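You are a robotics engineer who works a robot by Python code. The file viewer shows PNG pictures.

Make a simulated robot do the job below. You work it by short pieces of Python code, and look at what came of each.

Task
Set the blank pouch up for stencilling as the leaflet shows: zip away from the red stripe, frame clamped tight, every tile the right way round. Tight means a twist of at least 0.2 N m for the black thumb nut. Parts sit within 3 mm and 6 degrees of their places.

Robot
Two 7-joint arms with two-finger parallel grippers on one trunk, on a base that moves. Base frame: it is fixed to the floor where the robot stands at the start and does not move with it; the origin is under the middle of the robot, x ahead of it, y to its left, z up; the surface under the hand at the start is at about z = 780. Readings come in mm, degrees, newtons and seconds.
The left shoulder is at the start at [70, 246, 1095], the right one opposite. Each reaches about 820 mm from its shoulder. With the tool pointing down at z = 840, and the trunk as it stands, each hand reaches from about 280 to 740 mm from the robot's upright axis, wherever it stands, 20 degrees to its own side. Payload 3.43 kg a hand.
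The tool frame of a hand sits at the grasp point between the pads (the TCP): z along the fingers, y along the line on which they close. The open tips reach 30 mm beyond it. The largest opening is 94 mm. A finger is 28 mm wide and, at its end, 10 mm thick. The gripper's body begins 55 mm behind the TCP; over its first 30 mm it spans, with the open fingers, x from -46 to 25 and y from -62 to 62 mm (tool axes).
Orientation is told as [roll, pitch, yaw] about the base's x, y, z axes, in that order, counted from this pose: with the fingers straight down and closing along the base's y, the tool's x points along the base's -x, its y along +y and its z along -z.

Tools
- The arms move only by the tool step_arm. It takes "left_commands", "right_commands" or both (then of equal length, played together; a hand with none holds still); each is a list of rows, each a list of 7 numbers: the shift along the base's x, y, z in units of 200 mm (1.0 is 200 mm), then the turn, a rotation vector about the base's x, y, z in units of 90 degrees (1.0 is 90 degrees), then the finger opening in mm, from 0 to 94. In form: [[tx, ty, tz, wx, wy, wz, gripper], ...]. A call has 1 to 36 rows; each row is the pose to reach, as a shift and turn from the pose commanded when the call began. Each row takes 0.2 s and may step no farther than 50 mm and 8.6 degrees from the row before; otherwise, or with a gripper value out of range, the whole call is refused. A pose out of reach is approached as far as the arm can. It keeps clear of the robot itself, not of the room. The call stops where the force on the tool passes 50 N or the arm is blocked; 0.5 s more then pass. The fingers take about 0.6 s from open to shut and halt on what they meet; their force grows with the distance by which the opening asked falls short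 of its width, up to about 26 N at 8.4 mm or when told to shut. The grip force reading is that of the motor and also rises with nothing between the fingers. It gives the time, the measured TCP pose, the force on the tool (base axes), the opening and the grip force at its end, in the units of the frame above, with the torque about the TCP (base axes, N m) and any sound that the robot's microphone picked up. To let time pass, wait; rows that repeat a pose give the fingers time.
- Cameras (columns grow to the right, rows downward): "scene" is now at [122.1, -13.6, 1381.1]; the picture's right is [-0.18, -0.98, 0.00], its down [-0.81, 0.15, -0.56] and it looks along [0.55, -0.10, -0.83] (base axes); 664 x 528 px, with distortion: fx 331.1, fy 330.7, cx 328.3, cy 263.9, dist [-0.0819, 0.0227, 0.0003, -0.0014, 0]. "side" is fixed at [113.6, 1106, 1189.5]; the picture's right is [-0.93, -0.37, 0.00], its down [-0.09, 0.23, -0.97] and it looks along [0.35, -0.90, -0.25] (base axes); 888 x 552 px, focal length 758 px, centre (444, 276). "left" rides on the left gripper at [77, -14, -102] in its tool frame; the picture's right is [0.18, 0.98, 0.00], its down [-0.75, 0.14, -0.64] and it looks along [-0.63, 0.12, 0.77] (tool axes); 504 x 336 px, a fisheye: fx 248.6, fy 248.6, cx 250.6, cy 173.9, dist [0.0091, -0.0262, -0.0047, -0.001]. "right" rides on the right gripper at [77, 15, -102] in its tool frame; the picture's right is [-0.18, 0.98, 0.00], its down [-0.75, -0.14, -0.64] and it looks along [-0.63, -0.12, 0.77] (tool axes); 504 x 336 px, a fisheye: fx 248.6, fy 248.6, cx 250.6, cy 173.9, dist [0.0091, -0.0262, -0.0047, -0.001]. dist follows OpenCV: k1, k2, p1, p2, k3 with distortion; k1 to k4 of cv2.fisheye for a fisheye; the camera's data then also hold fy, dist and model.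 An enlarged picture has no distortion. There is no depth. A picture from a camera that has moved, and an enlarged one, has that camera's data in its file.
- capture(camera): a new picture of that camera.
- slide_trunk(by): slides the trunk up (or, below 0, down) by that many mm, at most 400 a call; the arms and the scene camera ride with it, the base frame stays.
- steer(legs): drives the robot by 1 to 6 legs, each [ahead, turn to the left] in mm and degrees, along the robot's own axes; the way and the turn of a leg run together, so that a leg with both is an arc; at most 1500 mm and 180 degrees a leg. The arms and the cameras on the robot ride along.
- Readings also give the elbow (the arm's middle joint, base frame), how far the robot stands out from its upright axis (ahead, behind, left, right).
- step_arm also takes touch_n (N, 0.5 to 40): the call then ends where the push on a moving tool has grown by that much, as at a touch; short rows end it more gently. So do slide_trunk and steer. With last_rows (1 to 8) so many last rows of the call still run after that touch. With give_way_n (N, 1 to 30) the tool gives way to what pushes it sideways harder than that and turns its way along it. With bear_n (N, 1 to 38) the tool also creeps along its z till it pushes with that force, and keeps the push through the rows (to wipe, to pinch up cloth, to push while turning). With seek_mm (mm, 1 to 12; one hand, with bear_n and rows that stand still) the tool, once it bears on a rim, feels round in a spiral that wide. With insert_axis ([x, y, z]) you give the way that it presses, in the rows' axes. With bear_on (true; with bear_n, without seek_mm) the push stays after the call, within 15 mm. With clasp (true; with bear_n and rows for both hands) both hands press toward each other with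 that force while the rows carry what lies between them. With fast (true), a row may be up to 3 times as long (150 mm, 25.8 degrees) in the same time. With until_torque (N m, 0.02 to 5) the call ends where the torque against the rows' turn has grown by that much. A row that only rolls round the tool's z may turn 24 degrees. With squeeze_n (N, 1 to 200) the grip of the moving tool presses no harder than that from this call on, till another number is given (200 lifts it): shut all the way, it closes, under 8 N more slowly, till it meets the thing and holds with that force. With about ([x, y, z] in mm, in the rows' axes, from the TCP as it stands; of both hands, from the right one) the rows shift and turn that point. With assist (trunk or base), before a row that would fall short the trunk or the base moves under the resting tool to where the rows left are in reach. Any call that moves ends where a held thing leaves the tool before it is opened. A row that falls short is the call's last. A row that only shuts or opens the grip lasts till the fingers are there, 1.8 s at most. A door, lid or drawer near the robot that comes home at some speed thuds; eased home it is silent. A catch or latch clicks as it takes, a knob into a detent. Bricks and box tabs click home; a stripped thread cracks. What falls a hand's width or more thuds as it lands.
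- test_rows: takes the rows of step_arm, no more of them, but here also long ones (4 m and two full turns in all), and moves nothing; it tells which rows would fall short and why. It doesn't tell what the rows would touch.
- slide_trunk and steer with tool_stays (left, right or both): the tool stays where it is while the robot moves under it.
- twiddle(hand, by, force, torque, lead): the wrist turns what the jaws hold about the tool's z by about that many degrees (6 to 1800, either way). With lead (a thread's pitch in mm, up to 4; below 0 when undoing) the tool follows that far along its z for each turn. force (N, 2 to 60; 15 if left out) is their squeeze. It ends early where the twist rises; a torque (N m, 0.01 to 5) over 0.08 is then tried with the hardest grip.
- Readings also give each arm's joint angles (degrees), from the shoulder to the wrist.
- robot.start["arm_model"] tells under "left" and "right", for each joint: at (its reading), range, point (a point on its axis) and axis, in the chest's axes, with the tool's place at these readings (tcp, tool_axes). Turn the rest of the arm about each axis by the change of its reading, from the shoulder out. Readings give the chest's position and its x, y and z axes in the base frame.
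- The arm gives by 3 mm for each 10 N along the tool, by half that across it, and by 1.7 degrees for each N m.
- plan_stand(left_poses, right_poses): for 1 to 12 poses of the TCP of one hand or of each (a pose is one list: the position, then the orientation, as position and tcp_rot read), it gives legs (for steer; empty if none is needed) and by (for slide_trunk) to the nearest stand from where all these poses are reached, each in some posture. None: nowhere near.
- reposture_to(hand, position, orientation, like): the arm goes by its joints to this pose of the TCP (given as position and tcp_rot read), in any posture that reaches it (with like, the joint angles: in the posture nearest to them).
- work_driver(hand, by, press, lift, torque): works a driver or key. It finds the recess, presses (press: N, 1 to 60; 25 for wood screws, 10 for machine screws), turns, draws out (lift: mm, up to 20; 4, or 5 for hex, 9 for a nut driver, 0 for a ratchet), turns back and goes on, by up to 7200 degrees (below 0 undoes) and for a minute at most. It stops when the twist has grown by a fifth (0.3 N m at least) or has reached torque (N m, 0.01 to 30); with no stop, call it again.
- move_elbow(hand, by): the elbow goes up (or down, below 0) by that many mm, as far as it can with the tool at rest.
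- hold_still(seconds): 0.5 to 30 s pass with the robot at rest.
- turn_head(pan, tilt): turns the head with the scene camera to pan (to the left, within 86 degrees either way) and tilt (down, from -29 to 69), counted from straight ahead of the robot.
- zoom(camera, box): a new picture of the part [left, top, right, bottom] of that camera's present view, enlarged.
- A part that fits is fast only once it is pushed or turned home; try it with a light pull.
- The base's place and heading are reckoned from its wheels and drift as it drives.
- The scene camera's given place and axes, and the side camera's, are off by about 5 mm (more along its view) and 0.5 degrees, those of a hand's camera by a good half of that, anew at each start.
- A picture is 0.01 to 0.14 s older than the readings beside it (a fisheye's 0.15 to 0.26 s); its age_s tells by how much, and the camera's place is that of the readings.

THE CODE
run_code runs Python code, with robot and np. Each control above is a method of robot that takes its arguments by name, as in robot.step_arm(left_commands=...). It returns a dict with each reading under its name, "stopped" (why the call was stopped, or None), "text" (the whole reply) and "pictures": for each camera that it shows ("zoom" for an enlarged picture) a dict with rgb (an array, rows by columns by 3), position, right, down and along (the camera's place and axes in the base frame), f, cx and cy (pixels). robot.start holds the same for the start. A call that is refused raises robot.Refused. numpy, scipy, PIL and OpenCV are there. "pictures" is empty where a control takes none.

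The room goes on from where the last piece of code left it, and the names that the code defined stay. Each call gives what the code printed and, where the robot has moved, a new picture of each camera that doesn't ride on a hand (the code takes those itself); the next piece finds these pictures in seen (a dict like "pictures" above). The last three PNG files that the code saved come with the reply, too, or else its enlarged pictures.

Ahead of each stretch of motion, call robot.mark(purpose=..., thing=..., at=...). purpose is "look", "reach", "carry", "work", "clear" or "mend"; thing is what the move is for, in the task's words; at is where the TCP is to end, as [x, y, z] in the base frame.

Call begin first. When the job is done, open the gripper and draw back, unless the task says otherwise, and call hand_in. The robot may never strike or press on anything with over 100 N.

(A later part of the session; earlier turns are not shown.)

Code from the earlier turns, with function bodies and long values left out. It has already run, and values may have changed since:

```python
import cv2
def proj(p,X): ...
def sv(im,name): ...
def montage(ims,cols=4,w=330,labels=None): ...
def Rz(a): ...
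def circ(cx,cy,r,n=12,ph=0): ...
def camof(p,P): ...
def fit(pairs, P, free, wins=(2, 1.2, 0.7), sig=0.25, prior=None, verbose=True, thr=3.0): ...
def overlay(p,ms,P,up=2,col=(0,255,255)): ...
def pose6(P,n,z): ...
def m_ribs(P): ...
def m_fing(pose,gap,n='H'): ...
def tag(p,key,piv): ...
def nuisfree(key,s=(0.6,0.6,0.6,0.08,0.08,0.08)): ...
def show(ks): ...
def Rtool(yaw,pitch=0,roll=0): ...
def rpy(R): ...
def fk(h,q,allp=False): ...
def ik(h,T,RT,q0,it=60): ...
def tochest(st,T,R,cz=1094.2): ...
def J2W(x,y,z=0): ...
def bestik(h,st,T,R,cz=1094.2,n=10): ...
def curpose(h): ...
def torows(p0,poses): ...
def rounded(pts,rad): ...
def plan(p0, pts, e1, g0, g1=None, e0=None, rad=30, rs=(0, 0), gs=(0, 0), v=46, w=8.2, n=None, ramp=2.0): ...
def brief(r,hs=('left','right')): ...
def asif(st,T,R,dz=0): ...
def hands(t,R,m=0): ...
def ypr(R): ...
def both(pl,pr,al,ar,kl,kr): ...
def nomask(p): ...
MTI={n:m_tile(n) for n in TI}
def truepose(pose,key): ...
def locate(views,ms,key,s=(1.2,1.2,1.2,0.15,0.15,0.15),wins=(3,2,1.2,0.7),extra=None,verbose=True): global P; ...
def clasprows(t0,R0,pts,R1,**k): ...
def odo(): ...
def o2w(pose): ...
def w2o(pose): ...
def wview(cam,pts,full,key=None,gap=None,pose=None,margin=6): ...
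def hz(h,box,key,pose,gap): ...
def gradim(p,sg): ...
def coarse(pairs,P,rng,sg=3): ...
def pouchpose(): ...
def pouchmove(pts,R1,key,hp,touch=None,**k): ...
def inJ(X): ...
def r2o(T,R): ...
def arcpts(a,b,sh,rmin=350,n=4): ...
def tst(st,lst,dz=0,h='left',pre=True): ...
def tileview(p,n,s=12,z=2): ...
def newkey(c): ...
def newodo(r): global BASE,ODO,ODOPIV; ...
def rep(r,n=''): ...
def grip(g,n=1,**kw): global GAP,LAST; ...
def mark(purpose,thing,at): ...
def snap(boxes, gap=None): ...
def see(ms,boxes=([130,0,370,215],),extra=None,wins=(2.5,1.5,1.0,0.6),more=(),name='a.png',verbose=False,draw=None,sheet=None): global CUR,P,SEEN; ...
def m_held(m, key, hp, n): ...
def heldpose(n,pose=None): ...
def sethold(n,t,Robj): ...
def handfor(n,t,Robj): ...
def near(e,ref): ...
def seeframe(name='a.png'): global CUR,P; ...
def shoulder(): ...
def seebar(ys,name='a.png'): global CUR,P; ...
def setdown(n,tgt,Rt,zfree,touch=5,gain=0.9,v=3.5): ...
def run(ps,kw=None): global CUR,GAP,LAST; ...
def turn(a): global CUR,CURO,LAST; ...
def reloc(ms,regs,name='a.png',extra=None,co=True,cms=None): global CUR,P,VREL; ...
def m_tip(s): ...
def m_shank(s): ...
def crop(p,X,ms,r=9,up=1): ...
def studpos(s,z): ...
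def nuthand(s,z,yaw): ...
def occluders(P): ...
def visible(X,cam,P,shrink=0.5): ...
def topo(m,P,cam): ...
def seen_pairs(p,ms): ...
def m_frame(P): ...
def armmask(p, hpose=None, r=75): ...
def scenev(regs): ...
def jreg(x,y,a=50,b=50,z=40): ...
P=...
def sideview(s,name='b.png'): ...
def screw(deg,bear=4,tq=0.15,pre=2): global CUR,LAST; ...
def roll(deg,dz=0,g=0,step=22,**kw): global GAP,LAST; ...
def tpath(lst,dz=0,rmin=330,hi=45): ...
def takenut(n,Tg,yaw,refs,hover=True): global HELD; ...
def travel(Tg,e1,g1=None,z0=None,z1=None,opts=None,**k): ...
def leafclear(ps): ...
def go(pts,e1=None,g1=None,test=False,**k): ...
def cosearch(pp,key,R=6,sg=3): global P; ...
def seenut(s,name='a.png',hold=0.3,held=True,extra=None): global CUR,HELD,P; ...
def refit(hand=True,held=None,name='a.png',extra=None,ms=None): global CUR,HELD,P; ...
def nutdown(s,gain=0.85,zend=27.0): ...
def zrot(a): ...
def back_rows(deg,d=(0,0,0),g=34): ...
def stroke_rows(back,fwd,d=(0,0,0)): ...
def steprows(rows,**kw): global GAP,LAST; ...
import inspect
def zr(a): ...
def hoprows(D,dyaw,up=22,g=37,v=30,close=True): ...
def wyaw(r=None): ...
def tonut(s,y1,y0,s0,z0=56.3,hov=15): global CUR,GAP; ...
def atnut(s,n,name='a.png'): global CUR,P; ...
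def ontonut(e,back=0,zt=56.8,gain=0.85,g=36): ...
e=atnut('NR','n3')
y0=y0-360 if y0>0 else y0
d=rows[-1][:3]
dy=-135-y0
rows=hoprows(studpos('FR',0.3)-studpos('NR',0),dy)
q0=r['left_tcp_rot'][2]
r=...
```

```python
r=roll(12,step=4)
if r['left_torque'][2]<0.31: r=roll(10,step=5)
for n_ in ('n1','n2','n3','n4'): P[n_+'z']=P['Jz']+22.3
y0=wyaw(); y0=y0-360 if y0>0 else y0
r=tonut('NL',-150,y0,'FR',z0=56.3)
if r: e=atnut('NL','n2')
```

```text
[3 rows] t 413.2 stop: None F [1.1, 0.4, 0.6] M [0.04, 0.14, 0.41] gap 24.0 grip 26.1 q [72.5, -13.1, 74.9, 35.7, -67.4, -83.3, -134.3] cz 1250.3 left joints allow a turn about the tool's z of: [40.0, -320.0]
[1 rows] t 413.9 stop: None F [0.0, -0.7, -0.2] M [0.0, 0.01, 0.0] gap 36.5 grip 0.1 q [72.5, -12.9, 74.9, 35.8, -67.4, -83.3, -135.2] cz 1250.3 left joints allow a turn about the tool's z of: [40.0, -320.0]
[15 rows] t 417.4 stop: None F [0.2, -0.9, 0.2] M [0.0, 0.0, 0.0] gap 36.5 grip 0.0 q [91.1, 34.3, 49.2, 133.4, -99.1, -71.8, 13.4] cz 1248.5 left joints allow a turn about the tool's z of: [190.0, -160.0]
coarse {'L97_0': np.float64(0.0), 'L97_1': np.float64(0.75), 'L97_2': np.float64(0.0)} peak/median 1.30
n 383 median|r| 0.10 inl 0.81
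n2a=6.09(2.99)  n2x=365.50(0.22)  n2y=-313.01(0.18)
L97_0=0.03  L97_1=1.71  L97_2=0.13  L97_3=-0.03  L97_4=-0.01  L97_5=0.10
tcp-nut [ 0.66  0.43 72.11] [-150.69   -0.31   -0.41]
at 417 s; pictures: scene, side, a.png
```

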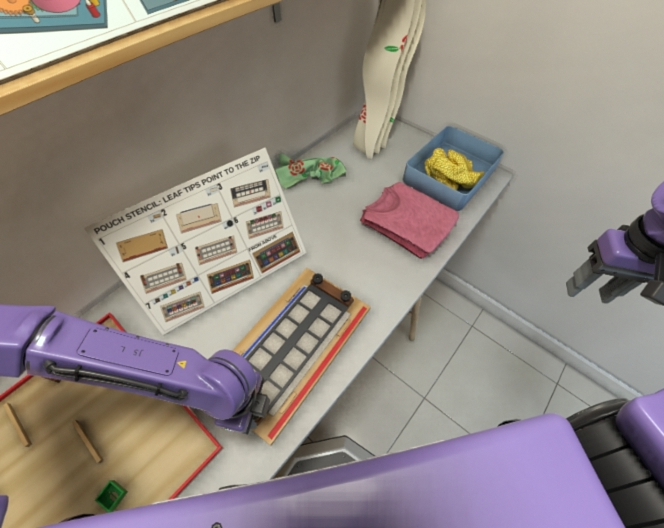

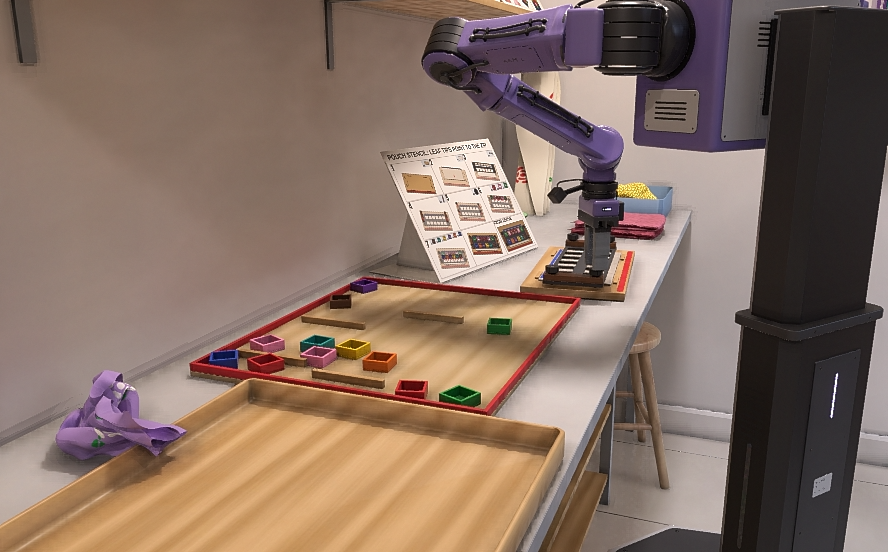

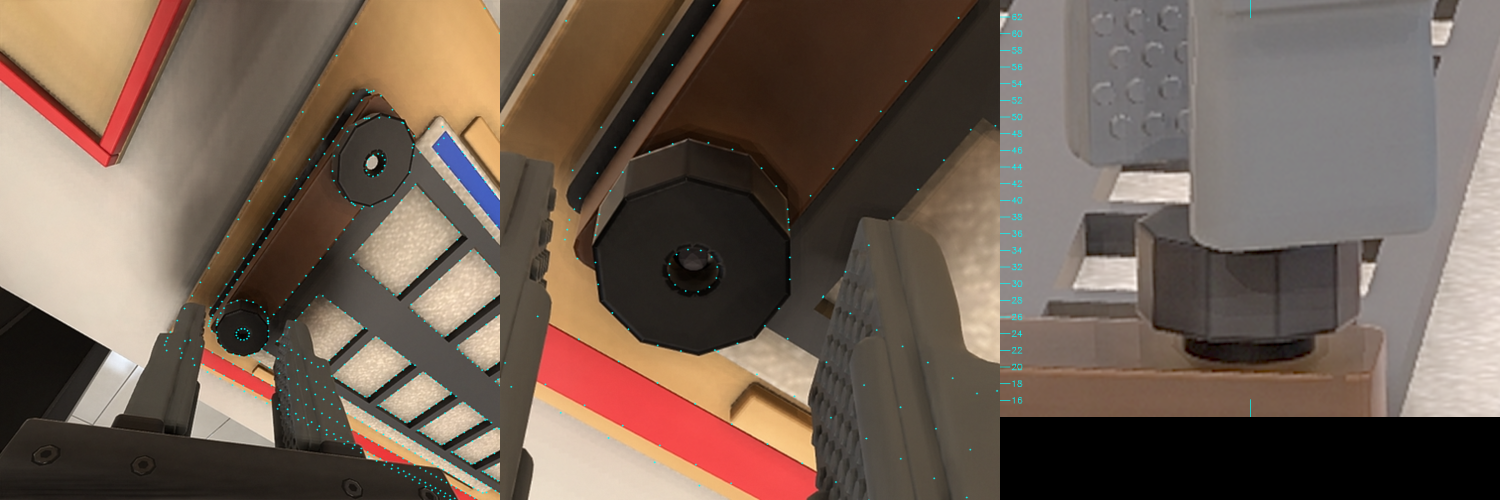

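```python
e[2]=71.0; r=ontonut(e,back=0)
if not r['stopped'] and np.linalg.norm(r['left_force'])<7:
    mark('work','thumb nut',studpos('NL',56.5))
    for i in range(6):
        r=roll(9,step=4.5)
        if r['left_torque'][2]>0.36 or np.linalg.norm(r['left_force'][:2])>7: break
sideview('NL')
```

```text
[4 rows] t 418.9 stop: None F [-0.3, 0.9, 0.0] M [0.06, 0.02, 0.03] gap 25.8 grip 26.2 q [89.1, 33.0, 48.5, 131.3, -101.2, -70.7, 13.5] cz 1246.1 left joints allow a turn about the tool's z of: [190.0, -160.0]
[2 rows] t 419.8 stop: None F [-0.4, -0.3, 0.8] M [-0.02, -0.06, 0.08] gap 25.2 grip 25.9 q [88.8, 32.8, 48.4, 130.9, -101.6, -70.6, 4.8] cz 1249.7 left joints allow a turn about the tool's z of: [220.0, -170.0]
[2 rows] t 420.5 stop: None F [-1.0, 0.0, 0.5] M [-0.01, -0.03, 0.21] gap 24.3 grip 25.6 q [89.9, 31.9, 47.4, 131.0, -101.6, -69.5, -3.8] cz 1249.6 left joints allow a turn about the tool's z of: [210.0, -180.0]
[2 rows] t 421.4 stop: None F [-1.3, 0.5, -0.3] M [-0.02, 0.0, 0.3] gap 24.2 grip 25.8 q [90.8, 31.6, 47.1, 131.4, -101.1, -69.3, -12.3] cz 1246.6 left joints allow a turn about the tool's z of: [200.0, -190.0]
[2 rows] t 422.2 stop: None F [-0.7, 0.2, -1.1] M [0.03, -0.08, 0.33] gap 24.2 grip 26.1 q [91.9, 30.8, 46.2, 131.4, -101.1, -68.2, -21.0] cz 1246.6 left joints allow a turn about the tool's z of: [190.0, -200.0]
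[2 rows] t 423.2 stop: None F [-0.6, 0.6, 1.5] M [-0.04, 0.01, 0.31] gap 24.2 grip 25.7 q [91.7, 30.7, 46.0, 131.3, -101.5, -68.1, -29.7] cz 1247.2 left joints allow a turn about the tool's z of: [180.0, -200.0]
[2 rows] t 423.9 stop: None F [-0.6, 0.9, 0.1] M [0.02, -0.05, 0.46] gap 24.2 grip 25.7 q [92.7, 29.7, 45.1, 131.3, -101.6, -67.0, -38.1] cz 1247.3 left joints allow a turn about the tool's z of: [170.0, -210.0]
at 424 s; pictures: scene, side, b.png
```

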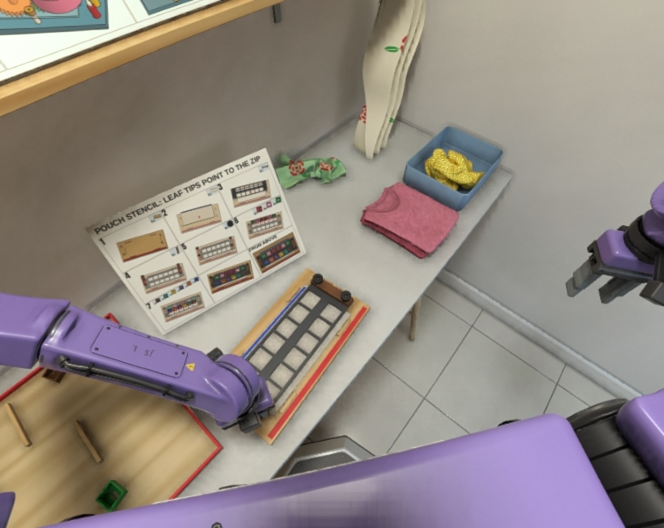

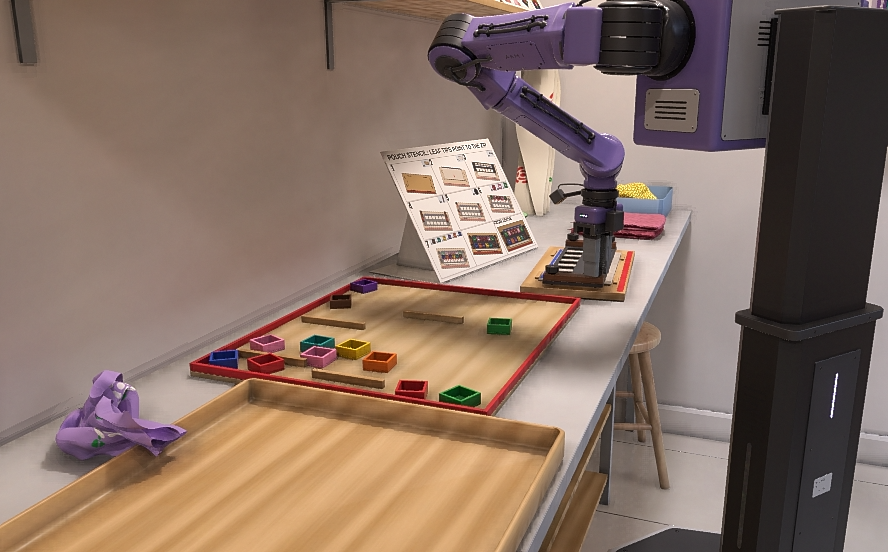

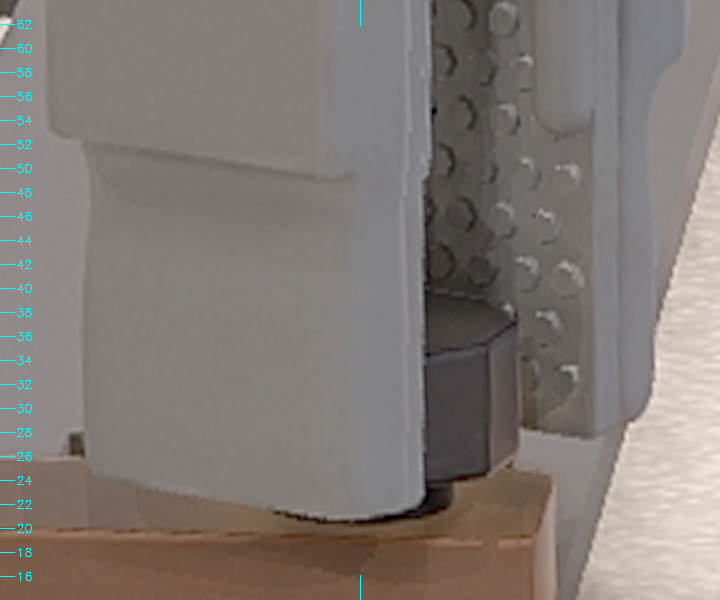

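```python
UP={'blue':-54.9,'red1':-26.5,'red2':16,'pink1':156.1,'pink2':89.5,'green1':68.4,'green2':192,'orange':-85.1,'yellow':-97.5,'teal':-4.5,'purple':69.4,'brown':-153.1}
print(list(MTI))
for k in MTI: print(k,[round(P[k+c],1) for c in 'xya'],UP.get(k), k+'z' in P)
print({k:round(v,1) for k,v in P.items() if k[0]=='S' and k[1].isdigit() and '_' not in k})
print({k:round(v,2) for k,v in P.items() if '_' not in k and not any(k.startswith(t) for t in MTI) and not (k[0]=='S' and k[1].isdigit())})
```

```text
['blue', 'red1', 'pink1', 'teal', 'pink2', 'yellow', 'orange', 'red2', 'green1', 'green2', 'brown', 'purple']
blue [np.float64(792.9), np.float64(265.5), np.float64(35.1)] -54.9 False
red1 [np.float64(726.8), np.float64(257.7), np.float64(-26.4)] -26.5 False
pink1 [np.float64(773.5), np.float64(185.6), np.float64(-23.9)] 156.1 False
teal [np.float64(700.9), np.float64(158.3), np.float64(-4.5)] -4.5 False
pink2 [np.float64(671.7), np.float64(204.5), np.float64(-0.5)] 89.5 False
yellow [np.float64(640.1), np.float64(156.8), np.float64(-7.4)] -97.5 False
orange [np.float64(578.8), np.float64(189.9), np.float64(4.8)] -85.1 False
red2 [np.float64(492.0), np.float64(271.9), np.float64(16.1)] 16 False
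green1 [np.float64(425.4), np.float64(270.8), np.float64(-21.6)] 68.4 False
green2 [np.float64(467.9), np.float64(-27.1), np.float64(12.0)] 192 False
brown [np.float64(783.3), np.float64(-61.2), np.float64(26.9)] -153.1 False
purple [np.float64(793.1), np.float64(-170.0), np.float64(-20.6)] 69.4 False
{'S1x': np.float64(592.3), 'S1y': np.float64(-41.8), 'S1a': 0, 'S2x': np.float64(593.9), 'S2y': np.float64(258.0), 'S2a': 0, 'S3x': np.float64(733.5), 'S3y': np.float64(227.3), 'S3a': 0}
{'scene0': np.float64(1.72), 'scene1': np.float64(-1.43), 'scene2': np.float64(1.91), 'scene3': np.float64(-0.26), 'scene4': np.float64(0.15), 'scene5': np.float64(0.44), 'side0': np.float64(1.98), 'side1': np.float64(3.86), 'side2': np.float64(-1.5), 'side3': np.float64(-0.0), 'side4': np.float64(-0.38), 'side5': np.float64(0.24), 'left0': np.float64(4.13), 'left1': np.float64(-0.72), 'left2': np.float64(0.81), 'left3': np.float64(0.06), 'left4': np.float64(0.24), 'left5': np.float64(-0.19), 'right0': np.float64(-1.98), 'right1': np.float64(-0.08), 'right2': np.float64(-2.52), 'right3': np.float64(-0.2), 'right4': np.float64(0.13), 'right5': np.float64(0.33), 'zf': np.float64(786.4), 'Fx': np.float64(422.53), 'Fy': np.float64(-471.49), 'Fa': np.float64(95.01), 'Ft': 6, 'FL': 356, 'FW': 116, 'Fpi': 46, 'Fox': 0, 'Foy': 0, 'Fro': 31, 'Fw': np.float64(39.74), 'HL': 326, 'HW': 84, 'Fhr': np.float64(3.59), 'B1x': np.float64(407.7), 'B1y': np.float64(-308.72), 'B1a': np.float64(4.62), 'B2x': np.float64(437.75), 'B2y': np.float64(-633.29), 'B2a': np.float64(5.53), 'Bt': 12, 'BL': np.float64(115.73), 'BW': np.float64(23.87), 'Bhr': np.float64(3.64), 'Ts': 38, 'Th': 16, 'Tw': 3, 'SL': np.float64(109.65), 'SW': np.float64(7.55), 'Sh': np.float64(11.67), 'Jx': np.float64(422.48), 'Jy': np.float64(-471.85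), 'Jz': np.float64(796.62), 'Ja': np.float64(5.27), 'Jox': np.float64(-0.33), 'JW': np.float64(199.66), 'JL': np.float64(377.96), 'Jt': np.float64(18.12), 'Rx': np.float64(-90.0), 'RW': np.float64(12.03), 'RL': np.float64(359.87), 'Kox': np.float64(-0.17), 'KL': np.float64(292.58), 'KW': np.float64(147.81), 'Kw': np.float64(7.28), 'Kw2': np.float64(9.5), 'Kl': np.float64(49.5), 'Kl2': np.float64(58.95), 'Ky': np.float64(105.01), 'Kh': np.float64(3.74), 'Dr': np.float64(2.96), 'Dh': 33.8, 'Ux': np.float64(422.23), 'Uy': np.float64(-472.31), 'Uz': np.float64(798.43), 'Ua': np.float64(-85.12), 'Up': np.float64(0.12), 'Ur': np.float64(-0.36), 'UL': np.float64(287.14), 'UW': np.float64(139.92), 'Ut': np.float64(4.58), 'Zy': np.float64(66.82), 'ZL': np.float64(274.72), 'ZW': np.float64(6.49), 'n1x': np.float64(449.34), 'n1y': np.float64(-305.68), 'n1a': np.float64(23.89), 'n2x': np.float64(365.5), 'n2y': np.float64(-313.01), 'n2a': np.float64(6.09), 'n3x': np.float64(395.67), 'n3y': np.float64(-637.76), 'n3a': np.float64(34.6), 'n4x': np.float64(479.29), 'n4y': np.float64(-630.5), 'n4a': np.float64(-9.98), 'Nr': np.float64(13.46), 'Nc': np.float64(3.64), 'Nh': np.float64(15.04), 'Nhr': np.float64(3.24), 'gt': np.float64(9.59), 'gw': np.float64(27.53), 'gl': np.float64(29.99), 'gg': np.float64(1.39), 'Fz': np.float64(801.22), 'Fp': np.float64(0.02), 'Fr': np.float64(0.03), 'hFx': np.float64(20.29), 'hFy': np.float64(-0.14), 'hFz': np.float64(-30.91), 'hFa': np.float64(-179.99), 'hFp': np.float64(0.44), 'hFr': np.float64(-0.1), 'hBx': np.float64(-1.52), 'hBy': np.float64(0.05), 'hBz': np.float64(-31.37), 'hBa': np.float64(179.97), 'hBp': np.float64(-0.15), 'hBr': np.float64(-0.28), 'Dlo': 11, 'B1z': np.float64(807.36), 'B2z': np.float64(807.18), 'DFLx': 42, 'DFLy': 163, 'DNLx':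 -42, 'DNLy': 163, 'DFRx': 42, 'DFRy': -163.2, 'DNRx': -42, 'DNRy': -163.2, 'Dtr': np.float64(1.97), 'hNx': np.float64(0.07), 'hNy': np.float64(-0.01), 'hNz': np.float64(-35.08), 'hNa': np.float64(-169.25), 'hNp': 0.11, 'hNr': 0.38, 'n4z': np.float64(818.92), 'n3z': np.float64(818.92), 'n1z': np.float64(818.92), 'n2z': np.float64(818.92)}
at 424 s; pictures: none, as the robot has not moved
```

```python
def rect(c,a,lx,ly):
    R=Rz(a)[:2,:2]; return np.array([c+R@np.array([i*lx/2,j*ly/2]) for i,j in((-1,-1),(1,-1),(1,1),(-1,1))])
def pdist(A,B):
    best=-1e9
    for Q in (A,B):
        for i in range(4):
            e=Q[(i+1)%4]-Q[i]; nn=np.array([e[1],-e[0]])/np.linalg.norm(e)
            a,b=A@nn,B@nn; best=max(best,a.min()-b.max(),b.min()-a.max())
    return best
def trayobs(skip=()):
    O={k:rect(np.array([P[k+'x'],P[k+'y']]),P[k+'a'],38,38) for k in MTI if k not in skip and k not in DONE}
    for s in ('S1','S2','S3'): O[s]=rect(np.array([P[s+'x'],P[s+'y']]),0,110,8)
    O['S4']=rect(np.array([734,50.]),0,110,8)
    O['near']=rect(np.array([384.8-4,50.]),0,8,520); O['far']=rect(np.array([818.7+4,50.]),0,8,520); O['leftrim']=rect(np.array([600,295+4.]),0,460,8)
    return O
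def fingers(c,yaw,g,t=10,w=28):
    u=Rz(yaw)[:2,:2]@[0,1.]; return [rect(c+s*u*(g/2+t/2),yaw,w,t) for s in(1,-1)]
def clear(n,c,yaw,g,skip=()):
    O=trayobs((n,)+tuple(skip)); return min((round(pdist(f,o),1),k) for f in fingers(c,yaw,g) for k,o in O.items())
DONE=set()
for k in MTI:
    c=np.array([P[k+'x'],P[k+'y']]); up=UP[k]; u=Rz(up)[:2,:2]@[1,0.]; l=np.array([-u[1],u[0]])
    print('%-7s'%k,'across-up',clear(k,c,up-90,45),' across-side',clear(k,c,up,45),' pinch top',clear(k,c+17.5*u,up-90,10),'bot',clear(k,c-17.5*u,up-90,10),'L',clear(k,c+17.5*l,up,10),'R',clear(k,c-17.5*l,up,10))
im=np.full((1100,1000,3),255,np.uint8); f=lambda p:(int((310-p[1])*2),int((840-p[0])*2))
for k,o in trayobs().items():
    cv2.polylines(im,[np.array([f(p) for p in o])],True,(0,0,0),1); c=o.mean(0); cv2.putText(im,k,(f(c)[0]-25,f(c)[1]),0,0.45,(200,0,0),1)
    if k in UP: cv2.arrowedLine(im,f(c),f(c+Rz(UP[k])[:2,:2]@[17,0.]),(0,0,255),1)
sv(im[:950],'a.png')
```

```text
blue    across-up (np.float64(-5.1), 'leftrim')  across-side (np.float64(-8.8), 'far')  pinch top (np.float64(-4.3), 'far') bot (np.float64(-5.1), 'leftrim') L (np.float64(-8.8), 'far') R (np.float64(4.0), 'S3')
red1    across-up (np.float64(-0.6), 'S3')  across-side (np.float64(-8.9), 'S3')  pinch top (np.float64(-0.6), 'S3') bot (np.float64(10.2), 'leftrim') L (np.float64(1.9), 'leftrim') R (np.float64(-8.9), 'S3')
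pink1   across-up (np.float64(9.8), 'far')  across-side (np.float64(2.3), 'S3')  pinch top (np.float64(11.7), 'S3') bot (np.float64(9.8), 'far') L (np.float64(27.2), 'teal') R (np.float64(2.3), 'S3')
teal    across-up (np.float64(8.1), 'yellow')  across-side (np.float64(-1.6), 'pink2')  pinch top (np.float64(13.5), 'pink1') bot (np.float64(8.1), 'yellow') L (np.float64(-1.6), 'pink2') R (np.float64(27.3), 'yellow')
pink2   across-up (np.float64(-4.4), 'S3')  across-side (np.float64(5.0), 'S3')  pinch top (np.float64(-4.4), 'S3') bot (np.float64(-2.5), 'teal') L (np.float64(9.1), 'S3') R (np.float64(4.9), 'S3')
yellow  across-up (np.float64(-2.3), 'pink2')  across-side (np.float64(8.3), 'teal')  pinch top (np.float64(27.6), 'teal') bot (np.float64(-2.3), 'pink2') L (np.float64(8.3), 'teal') R (np.float64(10.0), 'orange')
orange  across-up (np.float64(25.5), 'yellow')  across-side (np.float64(11.4), 'yellow')  pinch top (np.float64(25.5), 'yellow') bot (np.float64(30.5), 'S2') L (np.float64(11.4), 'yellow') R (np.float64(45.6), 'yellow')
red2    across-up (np.float64(0.7), 'leftrim')  across-side (np.float64(-12.0), 'leftrim')  pinch top (np.float64(0.7), 'leftrim') bot (np.float64(8.2), 'green1') L (np.float64(-12.0), 'leftrim') R (np.float64(21.6), 'leftrim')
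green1  across-up (np.float64(-11.2), 'leftrim')  across-side (np.float64(-0.8), 'leftrim')  pinch top (np.float64(-11.2), 'leftrim') bot (np.float64(15.6), 'near') L (np.float64(-0.8), 'leftrim') R (np.float64(11.0), 'red2')
green2  across-up (np.float64(34.8), 'S1')  across-side (np.float64(50.1), 'S1')  pinch top (np.float64(48.4), 'near') bot (np.float64(34.8), 'S1') L (np.float64(50.1), 'S1') R (np.float64(56.3), 'S1')
brown   across-up (np.float64(0.1), 'far')  across-side (np.float64(8.2), 'far')  pinch top (np.float64(31.3), 'far') bot (np.float64(0.1), 'far') L (np.float64(8.2), 'far') R (np.float64(24.0), 'far')
purple  across-up (np.float64(1.1), 'far')  across-side (np.float64(-9.7), 'far')  pinch top (np.float64(1.1), 'far') bot (np.float64(13.4), 'far') L (np.float64(23.0), 'far') R (np.float64(-9.7), 'far')
at 424 s; pictures: a.png
```

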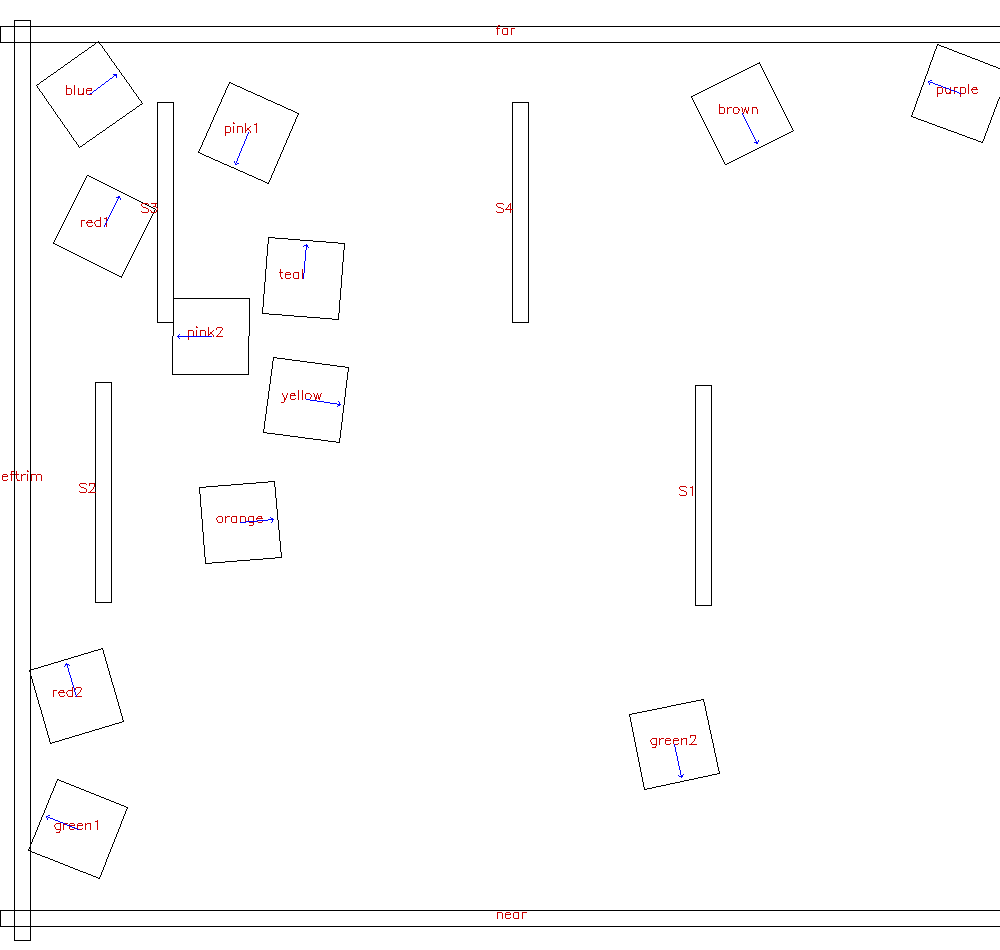

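```python
import dis,gc,types,linecache
rect2=rect
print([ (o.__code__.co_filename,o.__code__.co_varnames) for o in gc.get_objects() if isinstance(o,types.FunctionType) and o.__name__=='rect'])
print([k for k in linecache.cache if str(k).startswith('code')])
def short(co):
    out=[]
    for i in dis.get_instructions(co):
        if i.opname in('RESUME','PUSH_NULL','COPY_FREE_VARS','NOP','CACHE'): continue
        out.append(i.argrepr if i.opname.startswith('LOAD') and i.argrepr else i.opname+(':'+i.argrepr if i.argrepr else (':%s'%i.arg if i.arg is not None else '')))
    return ' '.join(out).replace(' + NULL','').replace('BINARY_OP:','').replace('BINARY_SUBSCR','[]')
print(short(MTI['blue'].__code__)); print(); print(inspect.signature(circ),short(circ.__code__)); print(); print(short(m_frame.__code__)[:2500])
```

```text
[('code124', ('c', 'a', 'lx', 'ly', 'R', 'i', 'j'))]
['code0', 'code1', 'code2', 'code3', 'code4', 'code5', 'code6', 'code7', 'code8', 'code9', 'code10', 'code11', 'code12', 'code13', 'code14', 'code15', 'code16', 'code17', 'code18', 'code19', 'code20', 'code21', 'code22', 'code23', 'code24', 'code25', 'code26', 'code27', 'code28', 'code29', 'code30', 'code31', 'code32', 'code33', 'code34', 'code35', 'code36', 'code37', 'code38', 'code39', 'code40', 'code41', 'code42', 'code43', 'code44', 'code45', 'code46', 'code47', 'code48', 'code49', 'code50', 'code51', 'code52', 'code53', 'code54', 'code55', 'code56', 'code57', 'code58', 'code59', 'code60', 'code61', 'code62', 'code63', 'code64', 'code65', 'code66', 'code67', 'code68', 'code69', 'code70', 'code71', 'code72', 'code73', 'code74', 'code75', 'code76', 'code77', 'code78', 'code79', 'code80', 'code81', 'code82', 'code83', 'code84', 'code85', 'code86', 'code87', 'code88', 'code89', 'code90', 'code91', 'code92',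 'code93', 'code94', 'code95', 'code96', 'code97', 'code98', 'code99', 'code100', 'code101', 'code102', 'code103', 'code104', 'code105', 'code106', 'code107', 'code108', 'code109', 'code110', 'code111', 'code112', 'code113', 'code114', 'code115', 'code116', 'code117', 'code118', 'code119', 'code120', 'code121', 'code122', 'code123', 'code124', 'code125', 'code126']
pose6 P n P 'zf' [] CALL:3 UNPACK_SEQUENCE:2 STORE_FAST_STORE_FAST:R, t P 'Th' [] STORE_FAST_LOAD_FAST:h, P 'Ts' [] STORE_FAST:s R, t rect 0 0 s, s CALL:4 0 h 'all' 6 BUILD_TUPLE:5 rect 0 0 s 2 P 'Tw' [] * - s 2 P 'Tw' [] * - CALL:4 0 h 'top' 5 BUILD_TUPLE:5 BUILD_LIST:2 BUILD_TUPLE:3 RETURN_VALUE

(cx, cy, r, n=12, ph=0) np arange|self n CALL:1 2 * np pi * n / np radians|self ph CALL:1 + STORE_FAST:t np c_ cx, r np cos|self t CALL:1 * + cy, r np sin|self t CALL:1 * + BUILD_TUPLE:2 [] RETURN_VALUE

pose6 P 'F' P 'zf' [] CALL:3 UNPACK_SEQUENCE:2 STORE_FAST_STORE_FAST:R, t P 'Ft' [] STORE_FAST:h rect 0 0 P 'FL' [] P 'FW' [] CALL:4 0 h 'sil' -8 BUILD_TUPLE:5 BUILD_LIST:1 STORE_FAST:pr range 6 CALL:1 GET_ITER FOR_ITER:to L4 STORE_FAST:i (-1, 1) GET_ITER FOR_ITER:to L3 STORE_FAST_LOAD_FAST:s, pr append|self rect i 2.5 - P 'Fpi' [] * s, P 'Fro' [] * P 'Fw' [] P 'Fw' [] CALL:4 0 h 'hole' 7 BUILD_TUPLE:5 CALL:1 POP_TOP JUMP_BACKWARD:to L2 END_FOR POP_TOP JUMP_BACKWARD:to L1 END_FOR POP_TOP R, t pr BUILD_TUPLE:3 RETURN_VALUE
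at 424 s; pictures: none, as the robot has not moved
```

```python
import re
def src(name,last=True):
    out=[]
    for i in range(200):
        c=linecache.cache.get('code%d'%i)
        if not c: continue
        L=c[2] if len(c)>2 else []
        for j,l in enumerate(L):
            if l.startswith('def %s('%name):
                k=j+1
                while k<len(L) and (L[k].startswith((' ','\t'))): k+=1
                out.append((i,''.join(L[j:k])))
    return out
print(src('rect')); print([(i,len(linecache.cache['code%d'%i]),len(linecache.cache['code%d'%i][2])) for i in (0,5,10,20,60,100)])
for f in ('plan','see','snap','sethold','heldpose','handfor','m_held','setdown','grip'):
    s=src(f); print(s[-1][1] if s else f+' none')
```

```text
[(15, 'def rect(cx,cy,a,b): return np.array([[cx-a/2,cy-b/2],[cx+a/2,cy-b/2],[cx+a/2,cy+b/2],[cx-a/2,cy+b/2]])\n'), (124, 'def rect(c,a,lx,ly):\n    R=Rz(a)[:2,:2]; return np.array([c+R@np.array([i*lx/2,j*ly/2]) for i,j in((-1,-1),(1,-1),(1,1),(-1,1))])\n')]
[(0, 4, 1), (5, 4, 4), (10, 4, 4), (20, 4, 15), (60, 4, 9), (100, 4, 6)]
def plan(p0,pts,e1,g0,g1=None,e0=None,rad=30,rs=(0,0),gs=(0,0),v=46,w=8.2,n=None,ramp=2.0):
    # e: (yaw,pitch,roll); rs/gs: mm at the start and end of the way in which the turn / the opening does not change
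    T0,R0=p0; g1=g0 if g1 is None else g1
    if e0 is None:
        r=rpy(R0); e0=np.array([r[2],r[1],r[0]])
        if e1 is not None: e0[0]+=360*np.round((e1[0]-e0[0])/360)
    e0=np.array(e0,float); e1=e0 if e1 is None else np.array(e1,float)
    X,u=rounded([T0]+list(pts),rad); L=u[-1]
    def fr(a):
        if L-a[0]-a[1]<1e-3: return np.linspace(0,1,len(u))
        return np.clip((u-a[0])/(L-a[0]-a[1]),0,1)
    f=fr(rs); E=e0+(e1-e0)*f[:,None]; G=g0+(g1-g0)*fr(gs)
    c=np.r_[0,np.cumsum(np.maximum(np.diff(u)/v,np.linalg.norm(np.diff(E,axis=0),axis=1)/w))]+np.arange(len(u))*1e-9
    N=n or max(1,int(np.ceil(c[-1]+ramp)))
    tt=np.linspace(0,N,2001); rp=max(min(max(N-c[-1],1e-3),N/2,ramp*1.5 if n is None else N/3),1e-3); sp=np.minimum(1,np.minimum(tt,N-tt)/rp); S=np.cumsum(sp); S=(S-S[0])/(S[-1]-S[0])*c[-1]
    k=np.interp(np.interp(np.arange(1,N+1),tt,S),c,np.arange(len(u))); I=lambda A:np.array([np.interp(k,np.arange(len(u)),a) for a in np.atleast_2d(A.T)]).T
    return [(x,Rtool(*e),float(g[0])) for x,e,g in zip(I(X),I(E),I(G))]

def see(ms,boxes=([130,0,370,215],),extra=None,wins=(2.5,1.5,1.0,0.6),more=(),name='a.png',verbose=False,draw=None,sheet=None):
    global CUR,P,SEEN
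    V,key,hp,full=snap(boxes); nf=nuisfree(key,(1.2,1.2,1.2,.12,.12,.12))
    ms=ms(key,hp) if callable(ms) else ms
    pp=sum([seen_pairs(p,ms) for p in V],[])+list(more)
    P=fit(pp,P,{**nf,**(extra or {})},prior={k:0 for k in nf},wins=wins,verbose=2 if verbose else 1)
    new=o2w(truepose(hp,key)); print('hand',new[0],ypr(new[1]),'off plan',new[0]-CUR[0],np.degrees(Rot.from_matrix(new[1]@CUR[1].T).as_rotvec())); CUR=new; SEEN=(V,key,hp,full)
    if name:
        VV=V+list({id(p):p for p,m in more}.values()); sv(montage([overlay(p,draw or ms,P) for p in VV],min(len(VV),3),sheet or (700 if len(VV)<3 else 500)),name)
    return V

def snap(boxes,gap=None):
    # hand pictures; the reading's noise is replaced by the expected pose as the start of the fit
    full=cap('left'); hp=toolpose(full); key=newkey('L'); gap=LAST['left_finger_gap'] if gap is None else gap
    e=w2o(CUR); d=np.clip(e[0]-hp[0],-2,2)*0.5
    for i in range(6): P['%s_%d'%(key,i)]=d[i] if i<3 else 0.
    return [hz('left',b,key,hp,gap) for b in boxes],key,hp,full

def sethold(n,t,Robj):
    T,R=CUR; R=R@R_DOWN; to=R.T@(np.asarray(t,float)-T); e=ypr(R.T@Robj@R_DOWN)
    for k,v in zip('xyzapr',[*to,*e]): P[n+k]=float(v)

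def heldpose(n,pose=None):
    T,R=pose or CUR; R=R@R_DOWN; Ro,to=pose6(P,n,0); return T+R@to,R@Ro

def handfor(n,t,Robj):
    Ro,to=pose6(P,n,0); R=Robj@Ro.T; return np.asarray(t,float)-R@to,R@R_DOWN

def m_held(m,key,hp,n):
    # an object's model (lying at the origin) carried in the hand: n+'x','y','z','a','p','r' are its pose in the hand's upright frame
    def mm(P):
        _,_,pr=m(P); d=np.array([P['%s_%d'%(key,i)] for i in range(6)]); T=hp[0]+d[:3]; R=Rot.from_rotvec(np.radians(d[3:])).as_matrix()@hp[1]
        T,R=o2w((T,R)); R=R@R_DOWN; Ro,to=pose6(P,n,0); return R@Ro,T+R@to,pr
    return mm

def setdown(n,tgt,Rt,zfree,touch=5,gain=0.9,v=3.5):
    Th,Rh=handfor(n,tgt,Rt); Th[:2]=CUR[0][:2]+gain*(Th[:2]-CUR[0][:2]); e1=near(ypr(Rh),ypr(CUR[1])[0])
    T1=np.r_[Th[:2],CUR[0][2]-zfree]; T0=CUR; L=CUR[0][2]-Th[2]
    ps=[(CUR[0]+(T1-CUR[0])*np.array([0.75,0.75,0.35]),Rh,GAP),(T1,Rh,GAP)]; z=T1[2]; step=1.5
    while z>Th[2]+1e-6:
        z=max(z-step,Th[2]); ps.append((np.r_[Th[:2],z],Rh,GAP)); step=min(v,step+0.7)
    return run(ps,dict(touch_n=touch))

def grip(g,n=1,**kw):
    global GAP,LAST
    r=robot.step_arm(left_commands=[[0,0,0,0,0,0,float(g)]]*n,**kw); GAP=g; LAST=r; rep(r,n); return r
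at 424 s; pictures: none, as the robot has not moved
```

```python
exec(src('rect')[0][1])
def trayobs(skip=()):
    O={k:rect2(np.array([P[k+'x'],P[k+'y']]),P[k+'a'],38,38) for k in MTI if k not in skip and k not in DONE}
    for s in ('S1','S2','S3'): O[s]=rect2(np.array([P[s+'x'],P[s+'y']]),0,110,8)
    O['S4']=rect2(np.array([734,50.]),0,110,8)
    O['near']=rect2(np.array([384.8-4,50.]),0,8,520); O['far']=rect2(np.array([818.7+4,50.]),0,8,520); O['leftrim']=rect2(np.array([600,295+4.]),0,460,8)
    return O
def fingers(c,yaw,g,t=10,w=28):
    u=Rz(yaw)[:2,:2]@[0,1.]; return [rect2(c+s*u*(g/2+t/2),yaw,w,t) for s in(1,-1)]
def snap90(a,ref): return ref+90*np.round((a-ref)/90)
def upof(n): return snap90(UP[n],P[n+'a'])
def picktgt(n):
    q=TP[n]; up=upof(n); off=Rz(up)@np.r_[q['off'],0]   # off: along the motif's up, and to its left
    return np.array([P[n+'x'],P[n+'y'],P['zf']+38.5])+off,snap90(q['yaw'],P[n+'a'])
def window(x,y,z):
    R=Rz(P['Fa']-90); return np.r_[(np.array([P['Fx'],P['Fy'],0])+R@[x,y,0])[:2],P['Jz']+z]
def placetgt(n):
    q=TP[n]; up=P['Fa']-90; yw=snap90(q['put'],up); turn_=yw-picktgt(n)[1]
    return window(*q['win'],4.6+38.5)+Rz(upof(n)+turn_)@np.r_[q['off'],0],yw,(upof(n)+turn_-up+180)%360-180
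TP={'green2':dict(off=(0,0),yaw=-78,put=-265,g=47,win=(31,115)),
    'pink2':dict(off=(0,0),yaw=-90,put=-175,g=45,win=(31,-69)),
    'green1':dict(off=(-17.5,0),yaw=-22,put=-85,g=11,win=(31,-115)),
    'red2':dict(off=(0,-4),yaw=-74,put=-85,g=45,win=(31,-23)),
    'red1':dict(off=(-17.5,0),yaw=-116,put=-85,g=11,win=(31,23)),
    'pink1':dict(off=(0,0),yaw=-114,put=-265,g=46,win=(31,69)),
    'blue':dict(off=(0,-17.5),yaw=-55,put=5,g=9,win=(-31,115)),
    'orange':dict(off=(0,0),yaw=-175,put=-85,g=47,win=(-31,69)),
    'purple':dict(off=(-17.5,0),yaw=-21,put=-85,g=11,win=(-31,23)),
    'yellow':dict(off=(0,0),yaw=-187,put=-85,g=47,win=(-31,-23)),
    'teal':dict(off=(0,0),yaw=-94,put=-85,g=47,win=(-31,-69)),
    'brown':dict(off=(0,-4),yaw=-63,put=-265,g=45,win=(-31,-115))}
D0=set(DONE)
for k in TP:
    T,y=picktgt(k); W,yw,err=placetgt(k); print('%-7s'%k,T.round(0),round(y),clear(k,T[:2],y,TP[k]['g']),'->',W.round(0),round(yw),'up err',round(err,1)); DONE.add(k)
DONE=D0
y0=wyaw(); y0=y0-360 if y0>0 else y0; CUR=(studpos('NL',56.5),Rtool(y0)); print(y0)
for k in TP:
    T,y=picktgt(k); W,yw,err=placetgt(k)
    for dz in (0,-85): print(k,dz,tpath([(T,y),(W,yw)],dz)[:210])
```

```text
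green2  [468. -27. 825.] -78 (np.float64(33.8), 'S1') -> [ 443. -354.  840.] -265 up err 0.0
pink2   [672. 204. 825.] -91 (np.float64(5.0), 'S3') -> [ 459. -538.  840.] -175 up err 0.0
green1  [419. 255. 825.] -22 (np.float64(15.4), 'near') -> [ 446. -585.  840.] -85 up err 0.0
red2    [493. 268. 825.] -74 (np.float64(4.4), 'leftrim') -> [ 456. -496.  840.] -85 up err 0.0
red1    [711. 266. 825.] -116 (np.float64(10.0), 'leftrim') -> [ 434. -447.  840.] -85 up err 0.0
pink1   [774. 186. 825.] -114 (np.float64(9.4), 'far') -> [ 447. -400.  840.] -265 up err 0.0
blue    [779. 255. 825.] -55 (np.float64(4.3), 'S3') -> [ 383. -377.  840.] 5 up err 0.0
orange  [579. 190. 825.] -175 (np.float64(25.3), 'yellow') -> [ 386. -405.  840.] -85 up err 0.0
purple  [ 787. -186.  825.] -21 (np.float64(13.2), 'far') -> [ 372. -453.  840.] -85 up err 0.0
yellow  [640. 157. 825.] -187 (np.float64(26.2), 'teal') -> [ 394. -497.  840.] -85 up err 0.0
teal    [701. 158. 825.] -95 (np.float64(49.0), 'S3') -> [ 398. -543.  840.] -85 up err 0.0
brown   [782. -58. 825.] -63 (np.float64(1.9), 'far') -> [ 402. -593.  840.] -265 up err 0.0
-203.96543841274644
green2 0 every row is in reach
green2 -85 left hand would fall short: row 6, 7, 8 (row 6: joint 4 at its end ; short by 77.0 mm and 23.0 degrees; another posture of the arm reaches the last pose; )
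pink2 0 every row is in reach
pink2 -85 every row is in reach
green1 0 left hand would fall short: row 6, 7, 8, 10, 11, 12, 13 (row 6: joint 2, 7 at its end ; short by 100.0 mm and 184.0 degrees; another posture of the arm reaches the last pose; )
green1 -85 left hand would fall short: row 6, 7, 8 (row 6: joint 2, 7 at its end ; short by 104.0 mm and 192.0 degrees; another posture of the arm reaches the last pose; )
red2 0 every row is in reach
red2 -85 every row is in reach
red1 0 every row is in reach
red1 -85 every row is in reach
pink1 0 every row is in reach
pink1 -85 every row is in reach
blue 0 left hand would fall short: row 7, 10, 11, 12, 13 (row 7: the arm is stretched; short by 11.0 mm and 0.0 degrees; another posture of the arm reaches the last pose; )
blue -85 left hand would fall short: row 10, 11, 12, 13 (row 10: joint 3, 7 at its end ; short by 32.0 mm and 93.0 degrees; another posture of the arm reaches the last pose; )
orange 0 every row is in reach
orange -85 every row is in reach
purple 0 left hand would fall short: row 6, 7, 8 (row 6: joint 3, 7 at its end ; short by 63.0 mm and 122.0 degrees; another posture of the arm reaches the last pose; )
purple -85 left hand would fall short: row 6, 7, 8 (row 6: joint 3, 7 at its end ; short by 59.0 mm and 115.0 degrees; another posture of the arm reaches the last pose; )
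yellow 0 every row is in reach
yellow -85 every row is in reach
teal 0 every row is in reach
teal -85 every row is in reach
brown 0 every row is in reach
brown -85 every row is in reach
at 424 s; pictures: scene, side
```

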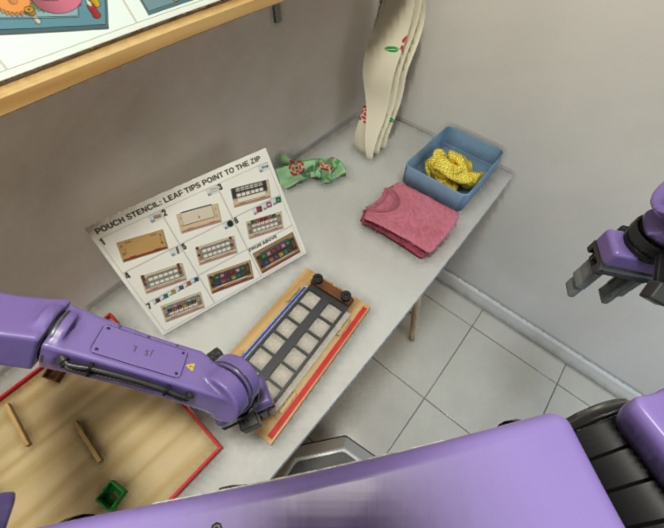

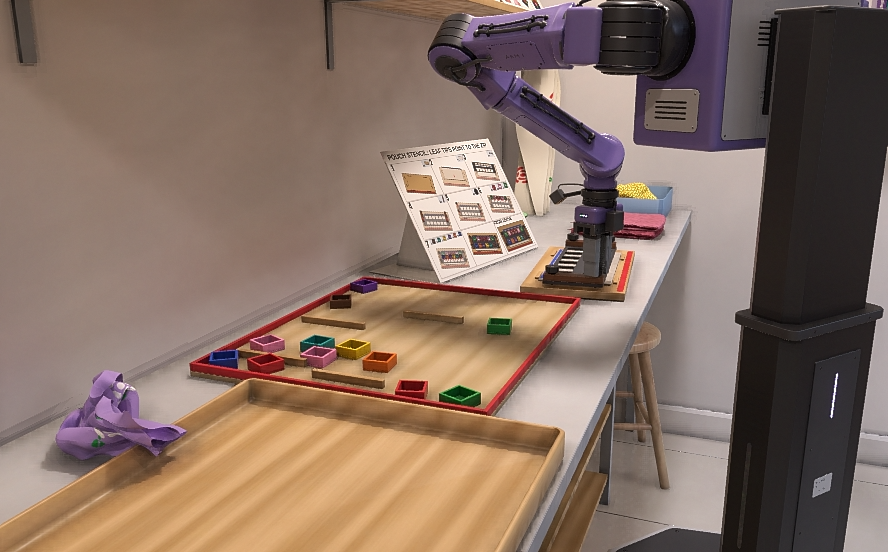

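```python
_torows0=globals().get('_torows0') or torows
def torows(p0,poses):
    rows=_torows0(p0,poses); prev=np.zeros(3)
    for r in rows:
        v=np.array(r[3:6],float); nv=np.linalg.norm(v)
        if nv>1e-6:
            c=[v*(1+4*k/nv) for k in(-1,0,1)]; v=min(c,key=lambda a:np.linalg.norm(a-prev))
        r[3:6]=[float(a) for a in v]; prev=v
    return rows
TP['brown']=dict(off=(17.5,0),yaw=-63,put=-265,g=11,win=(-31,-115))
def cyaw(ref):
    y=ypr(CUR[1])[0]; return y+360*np.round((ref-y)/360)
def nearby(n,r=170): return [MTI[k] for k in MTI if k!=n and k not in DONE and np.hypot(P[k+'x']-P[n+'x'],P[k+'y']-P[n+'y'])<r]
def motif(p,n,up=None,s=10):
    # the tile's floor, drawn with the assumed 'up' at the top of the picture
    q=camof(p,P); up=upof(n) if up is None else up; t=pose6(P,n,P['zf'])[1]; g=(np.arange(46*s)/s-23)
    X=np.stack(np.broadcast_arrays(-g[:,None],-g[None,:],np.full((1,1),2.)),-1)@Rz(up).T+t
    uv=proj(q,X).astype(np.float32); im=cv2.remap(p['rgb'],uv[...,0],uv[...,1],cv2.INTER_CUBIC); return (255*np.clip(im/np.percentile(im,99.5),0,1)**0.7).astype(np.uint8)
def looktile(n,name='a.png'):
    global P,CUR,SEEN
    V,key,hp,full=snap([[90,0,410,215],[170,50,340,200]]); ms=[MTI[n]]+nearby(n)
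    pp=seen_pairs(V[0],ms)+[(V[1],MTI[n])]; P=cosearch(pp,key,R=3.75)
    nf=nuisfree(key,(1.5,1.5,2.5,.12,.12,.2)); P=fit(pp,P,{**nf,n+'x':1,n+'y':1,n+'a':2},prior={k:0 for k in nf},wins=(2,1.2,0.6),verbose=1); show(list(nf))
    CUR=o2w(truepose(hp,key)); T,y=picktgt(n); print('tcp-target',CUR[0]-T,'yaw',round(cyaw(y)-y,2),ypr(CUR[1])[1:],'clear',clear(n,T[:2],y,TP[n]['g']))
    if name: sv(montage([overlay(p,ms,P) for p in V]+[motif(V[1],n)],3,480),name)
def totile(n,y0,up=32,test=True):
    T,y=picktgt(n); mark('reach',NAME[n],T)
    return travel(T+[0,0,13.5],[y,0,0],TP[n]['g'],max(CUR[0][2]+up,P['Jz']+37.4+30+16),T[2]+48,e0=[cyaw(y0),0,0],test=test)
NAME={'green1':'leaf tile','green2':'leaf tile','pink1':'heart tile','pink2':'heart tile','red1':'rose tile','red2':'rose tile','blue':'letter tile P','orange':'letter tile E','purple':'letter tile N','yellow':'letter tile C','teal':'letter tile I','brown':'letter tile L'}
mark('clear','thumb nut',CUR[0]+[0,0,35]); grip(36)
r=totile('green2',-204,up=40)
if r: looktile('green2')
```

```text
[1 rows] t 424.5 stop: None F [0.0, -0.1, 0.6] M [-0.02, 0.0, 0.0] gap 36.3 grip 0.0 q [92.8, 29.7, 45.0, 131.3, -101.6, -67.0, -38.5] cz 1247.3 left joints allow a turn about the tool's z of: [170.0, -210.0]
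[19 rows] t 428.8 stop: None F [-0.9, 0.4, -0.5] M [0.0, 0.03, -0.01] gap 47.4 grip 0.1 q [94.0, 130.5, 35.1, 137.7, -115.1, -70.6, -0.4] cz 1250.8 left joints allow a turn about the tool's z of: [190.0, -180.0]
coarse {'L98_0': np.float64(0.0), 'L98_1': np.float64(0.0), 'L98_2': np.float64(0.0)} peak/median 1.47
n 111 median|r| 0.11 inl 0.84
green2x=467.83(0.83)  green2y=-27.32(0.84)  green2a=12.05(0.42)
L98_0=0.08  L98_1=0.50  L98_2=1.58  L98_3=-0.00  L98_4=-0.00  L98_5=-0.00
tcp-target [-1.15  1.27 14.71] yaw -0.97 [-0.33 -0.05] clear (np.float64(33.8), 'S1')
at 429 s; pictures: scene, side, a.png
```

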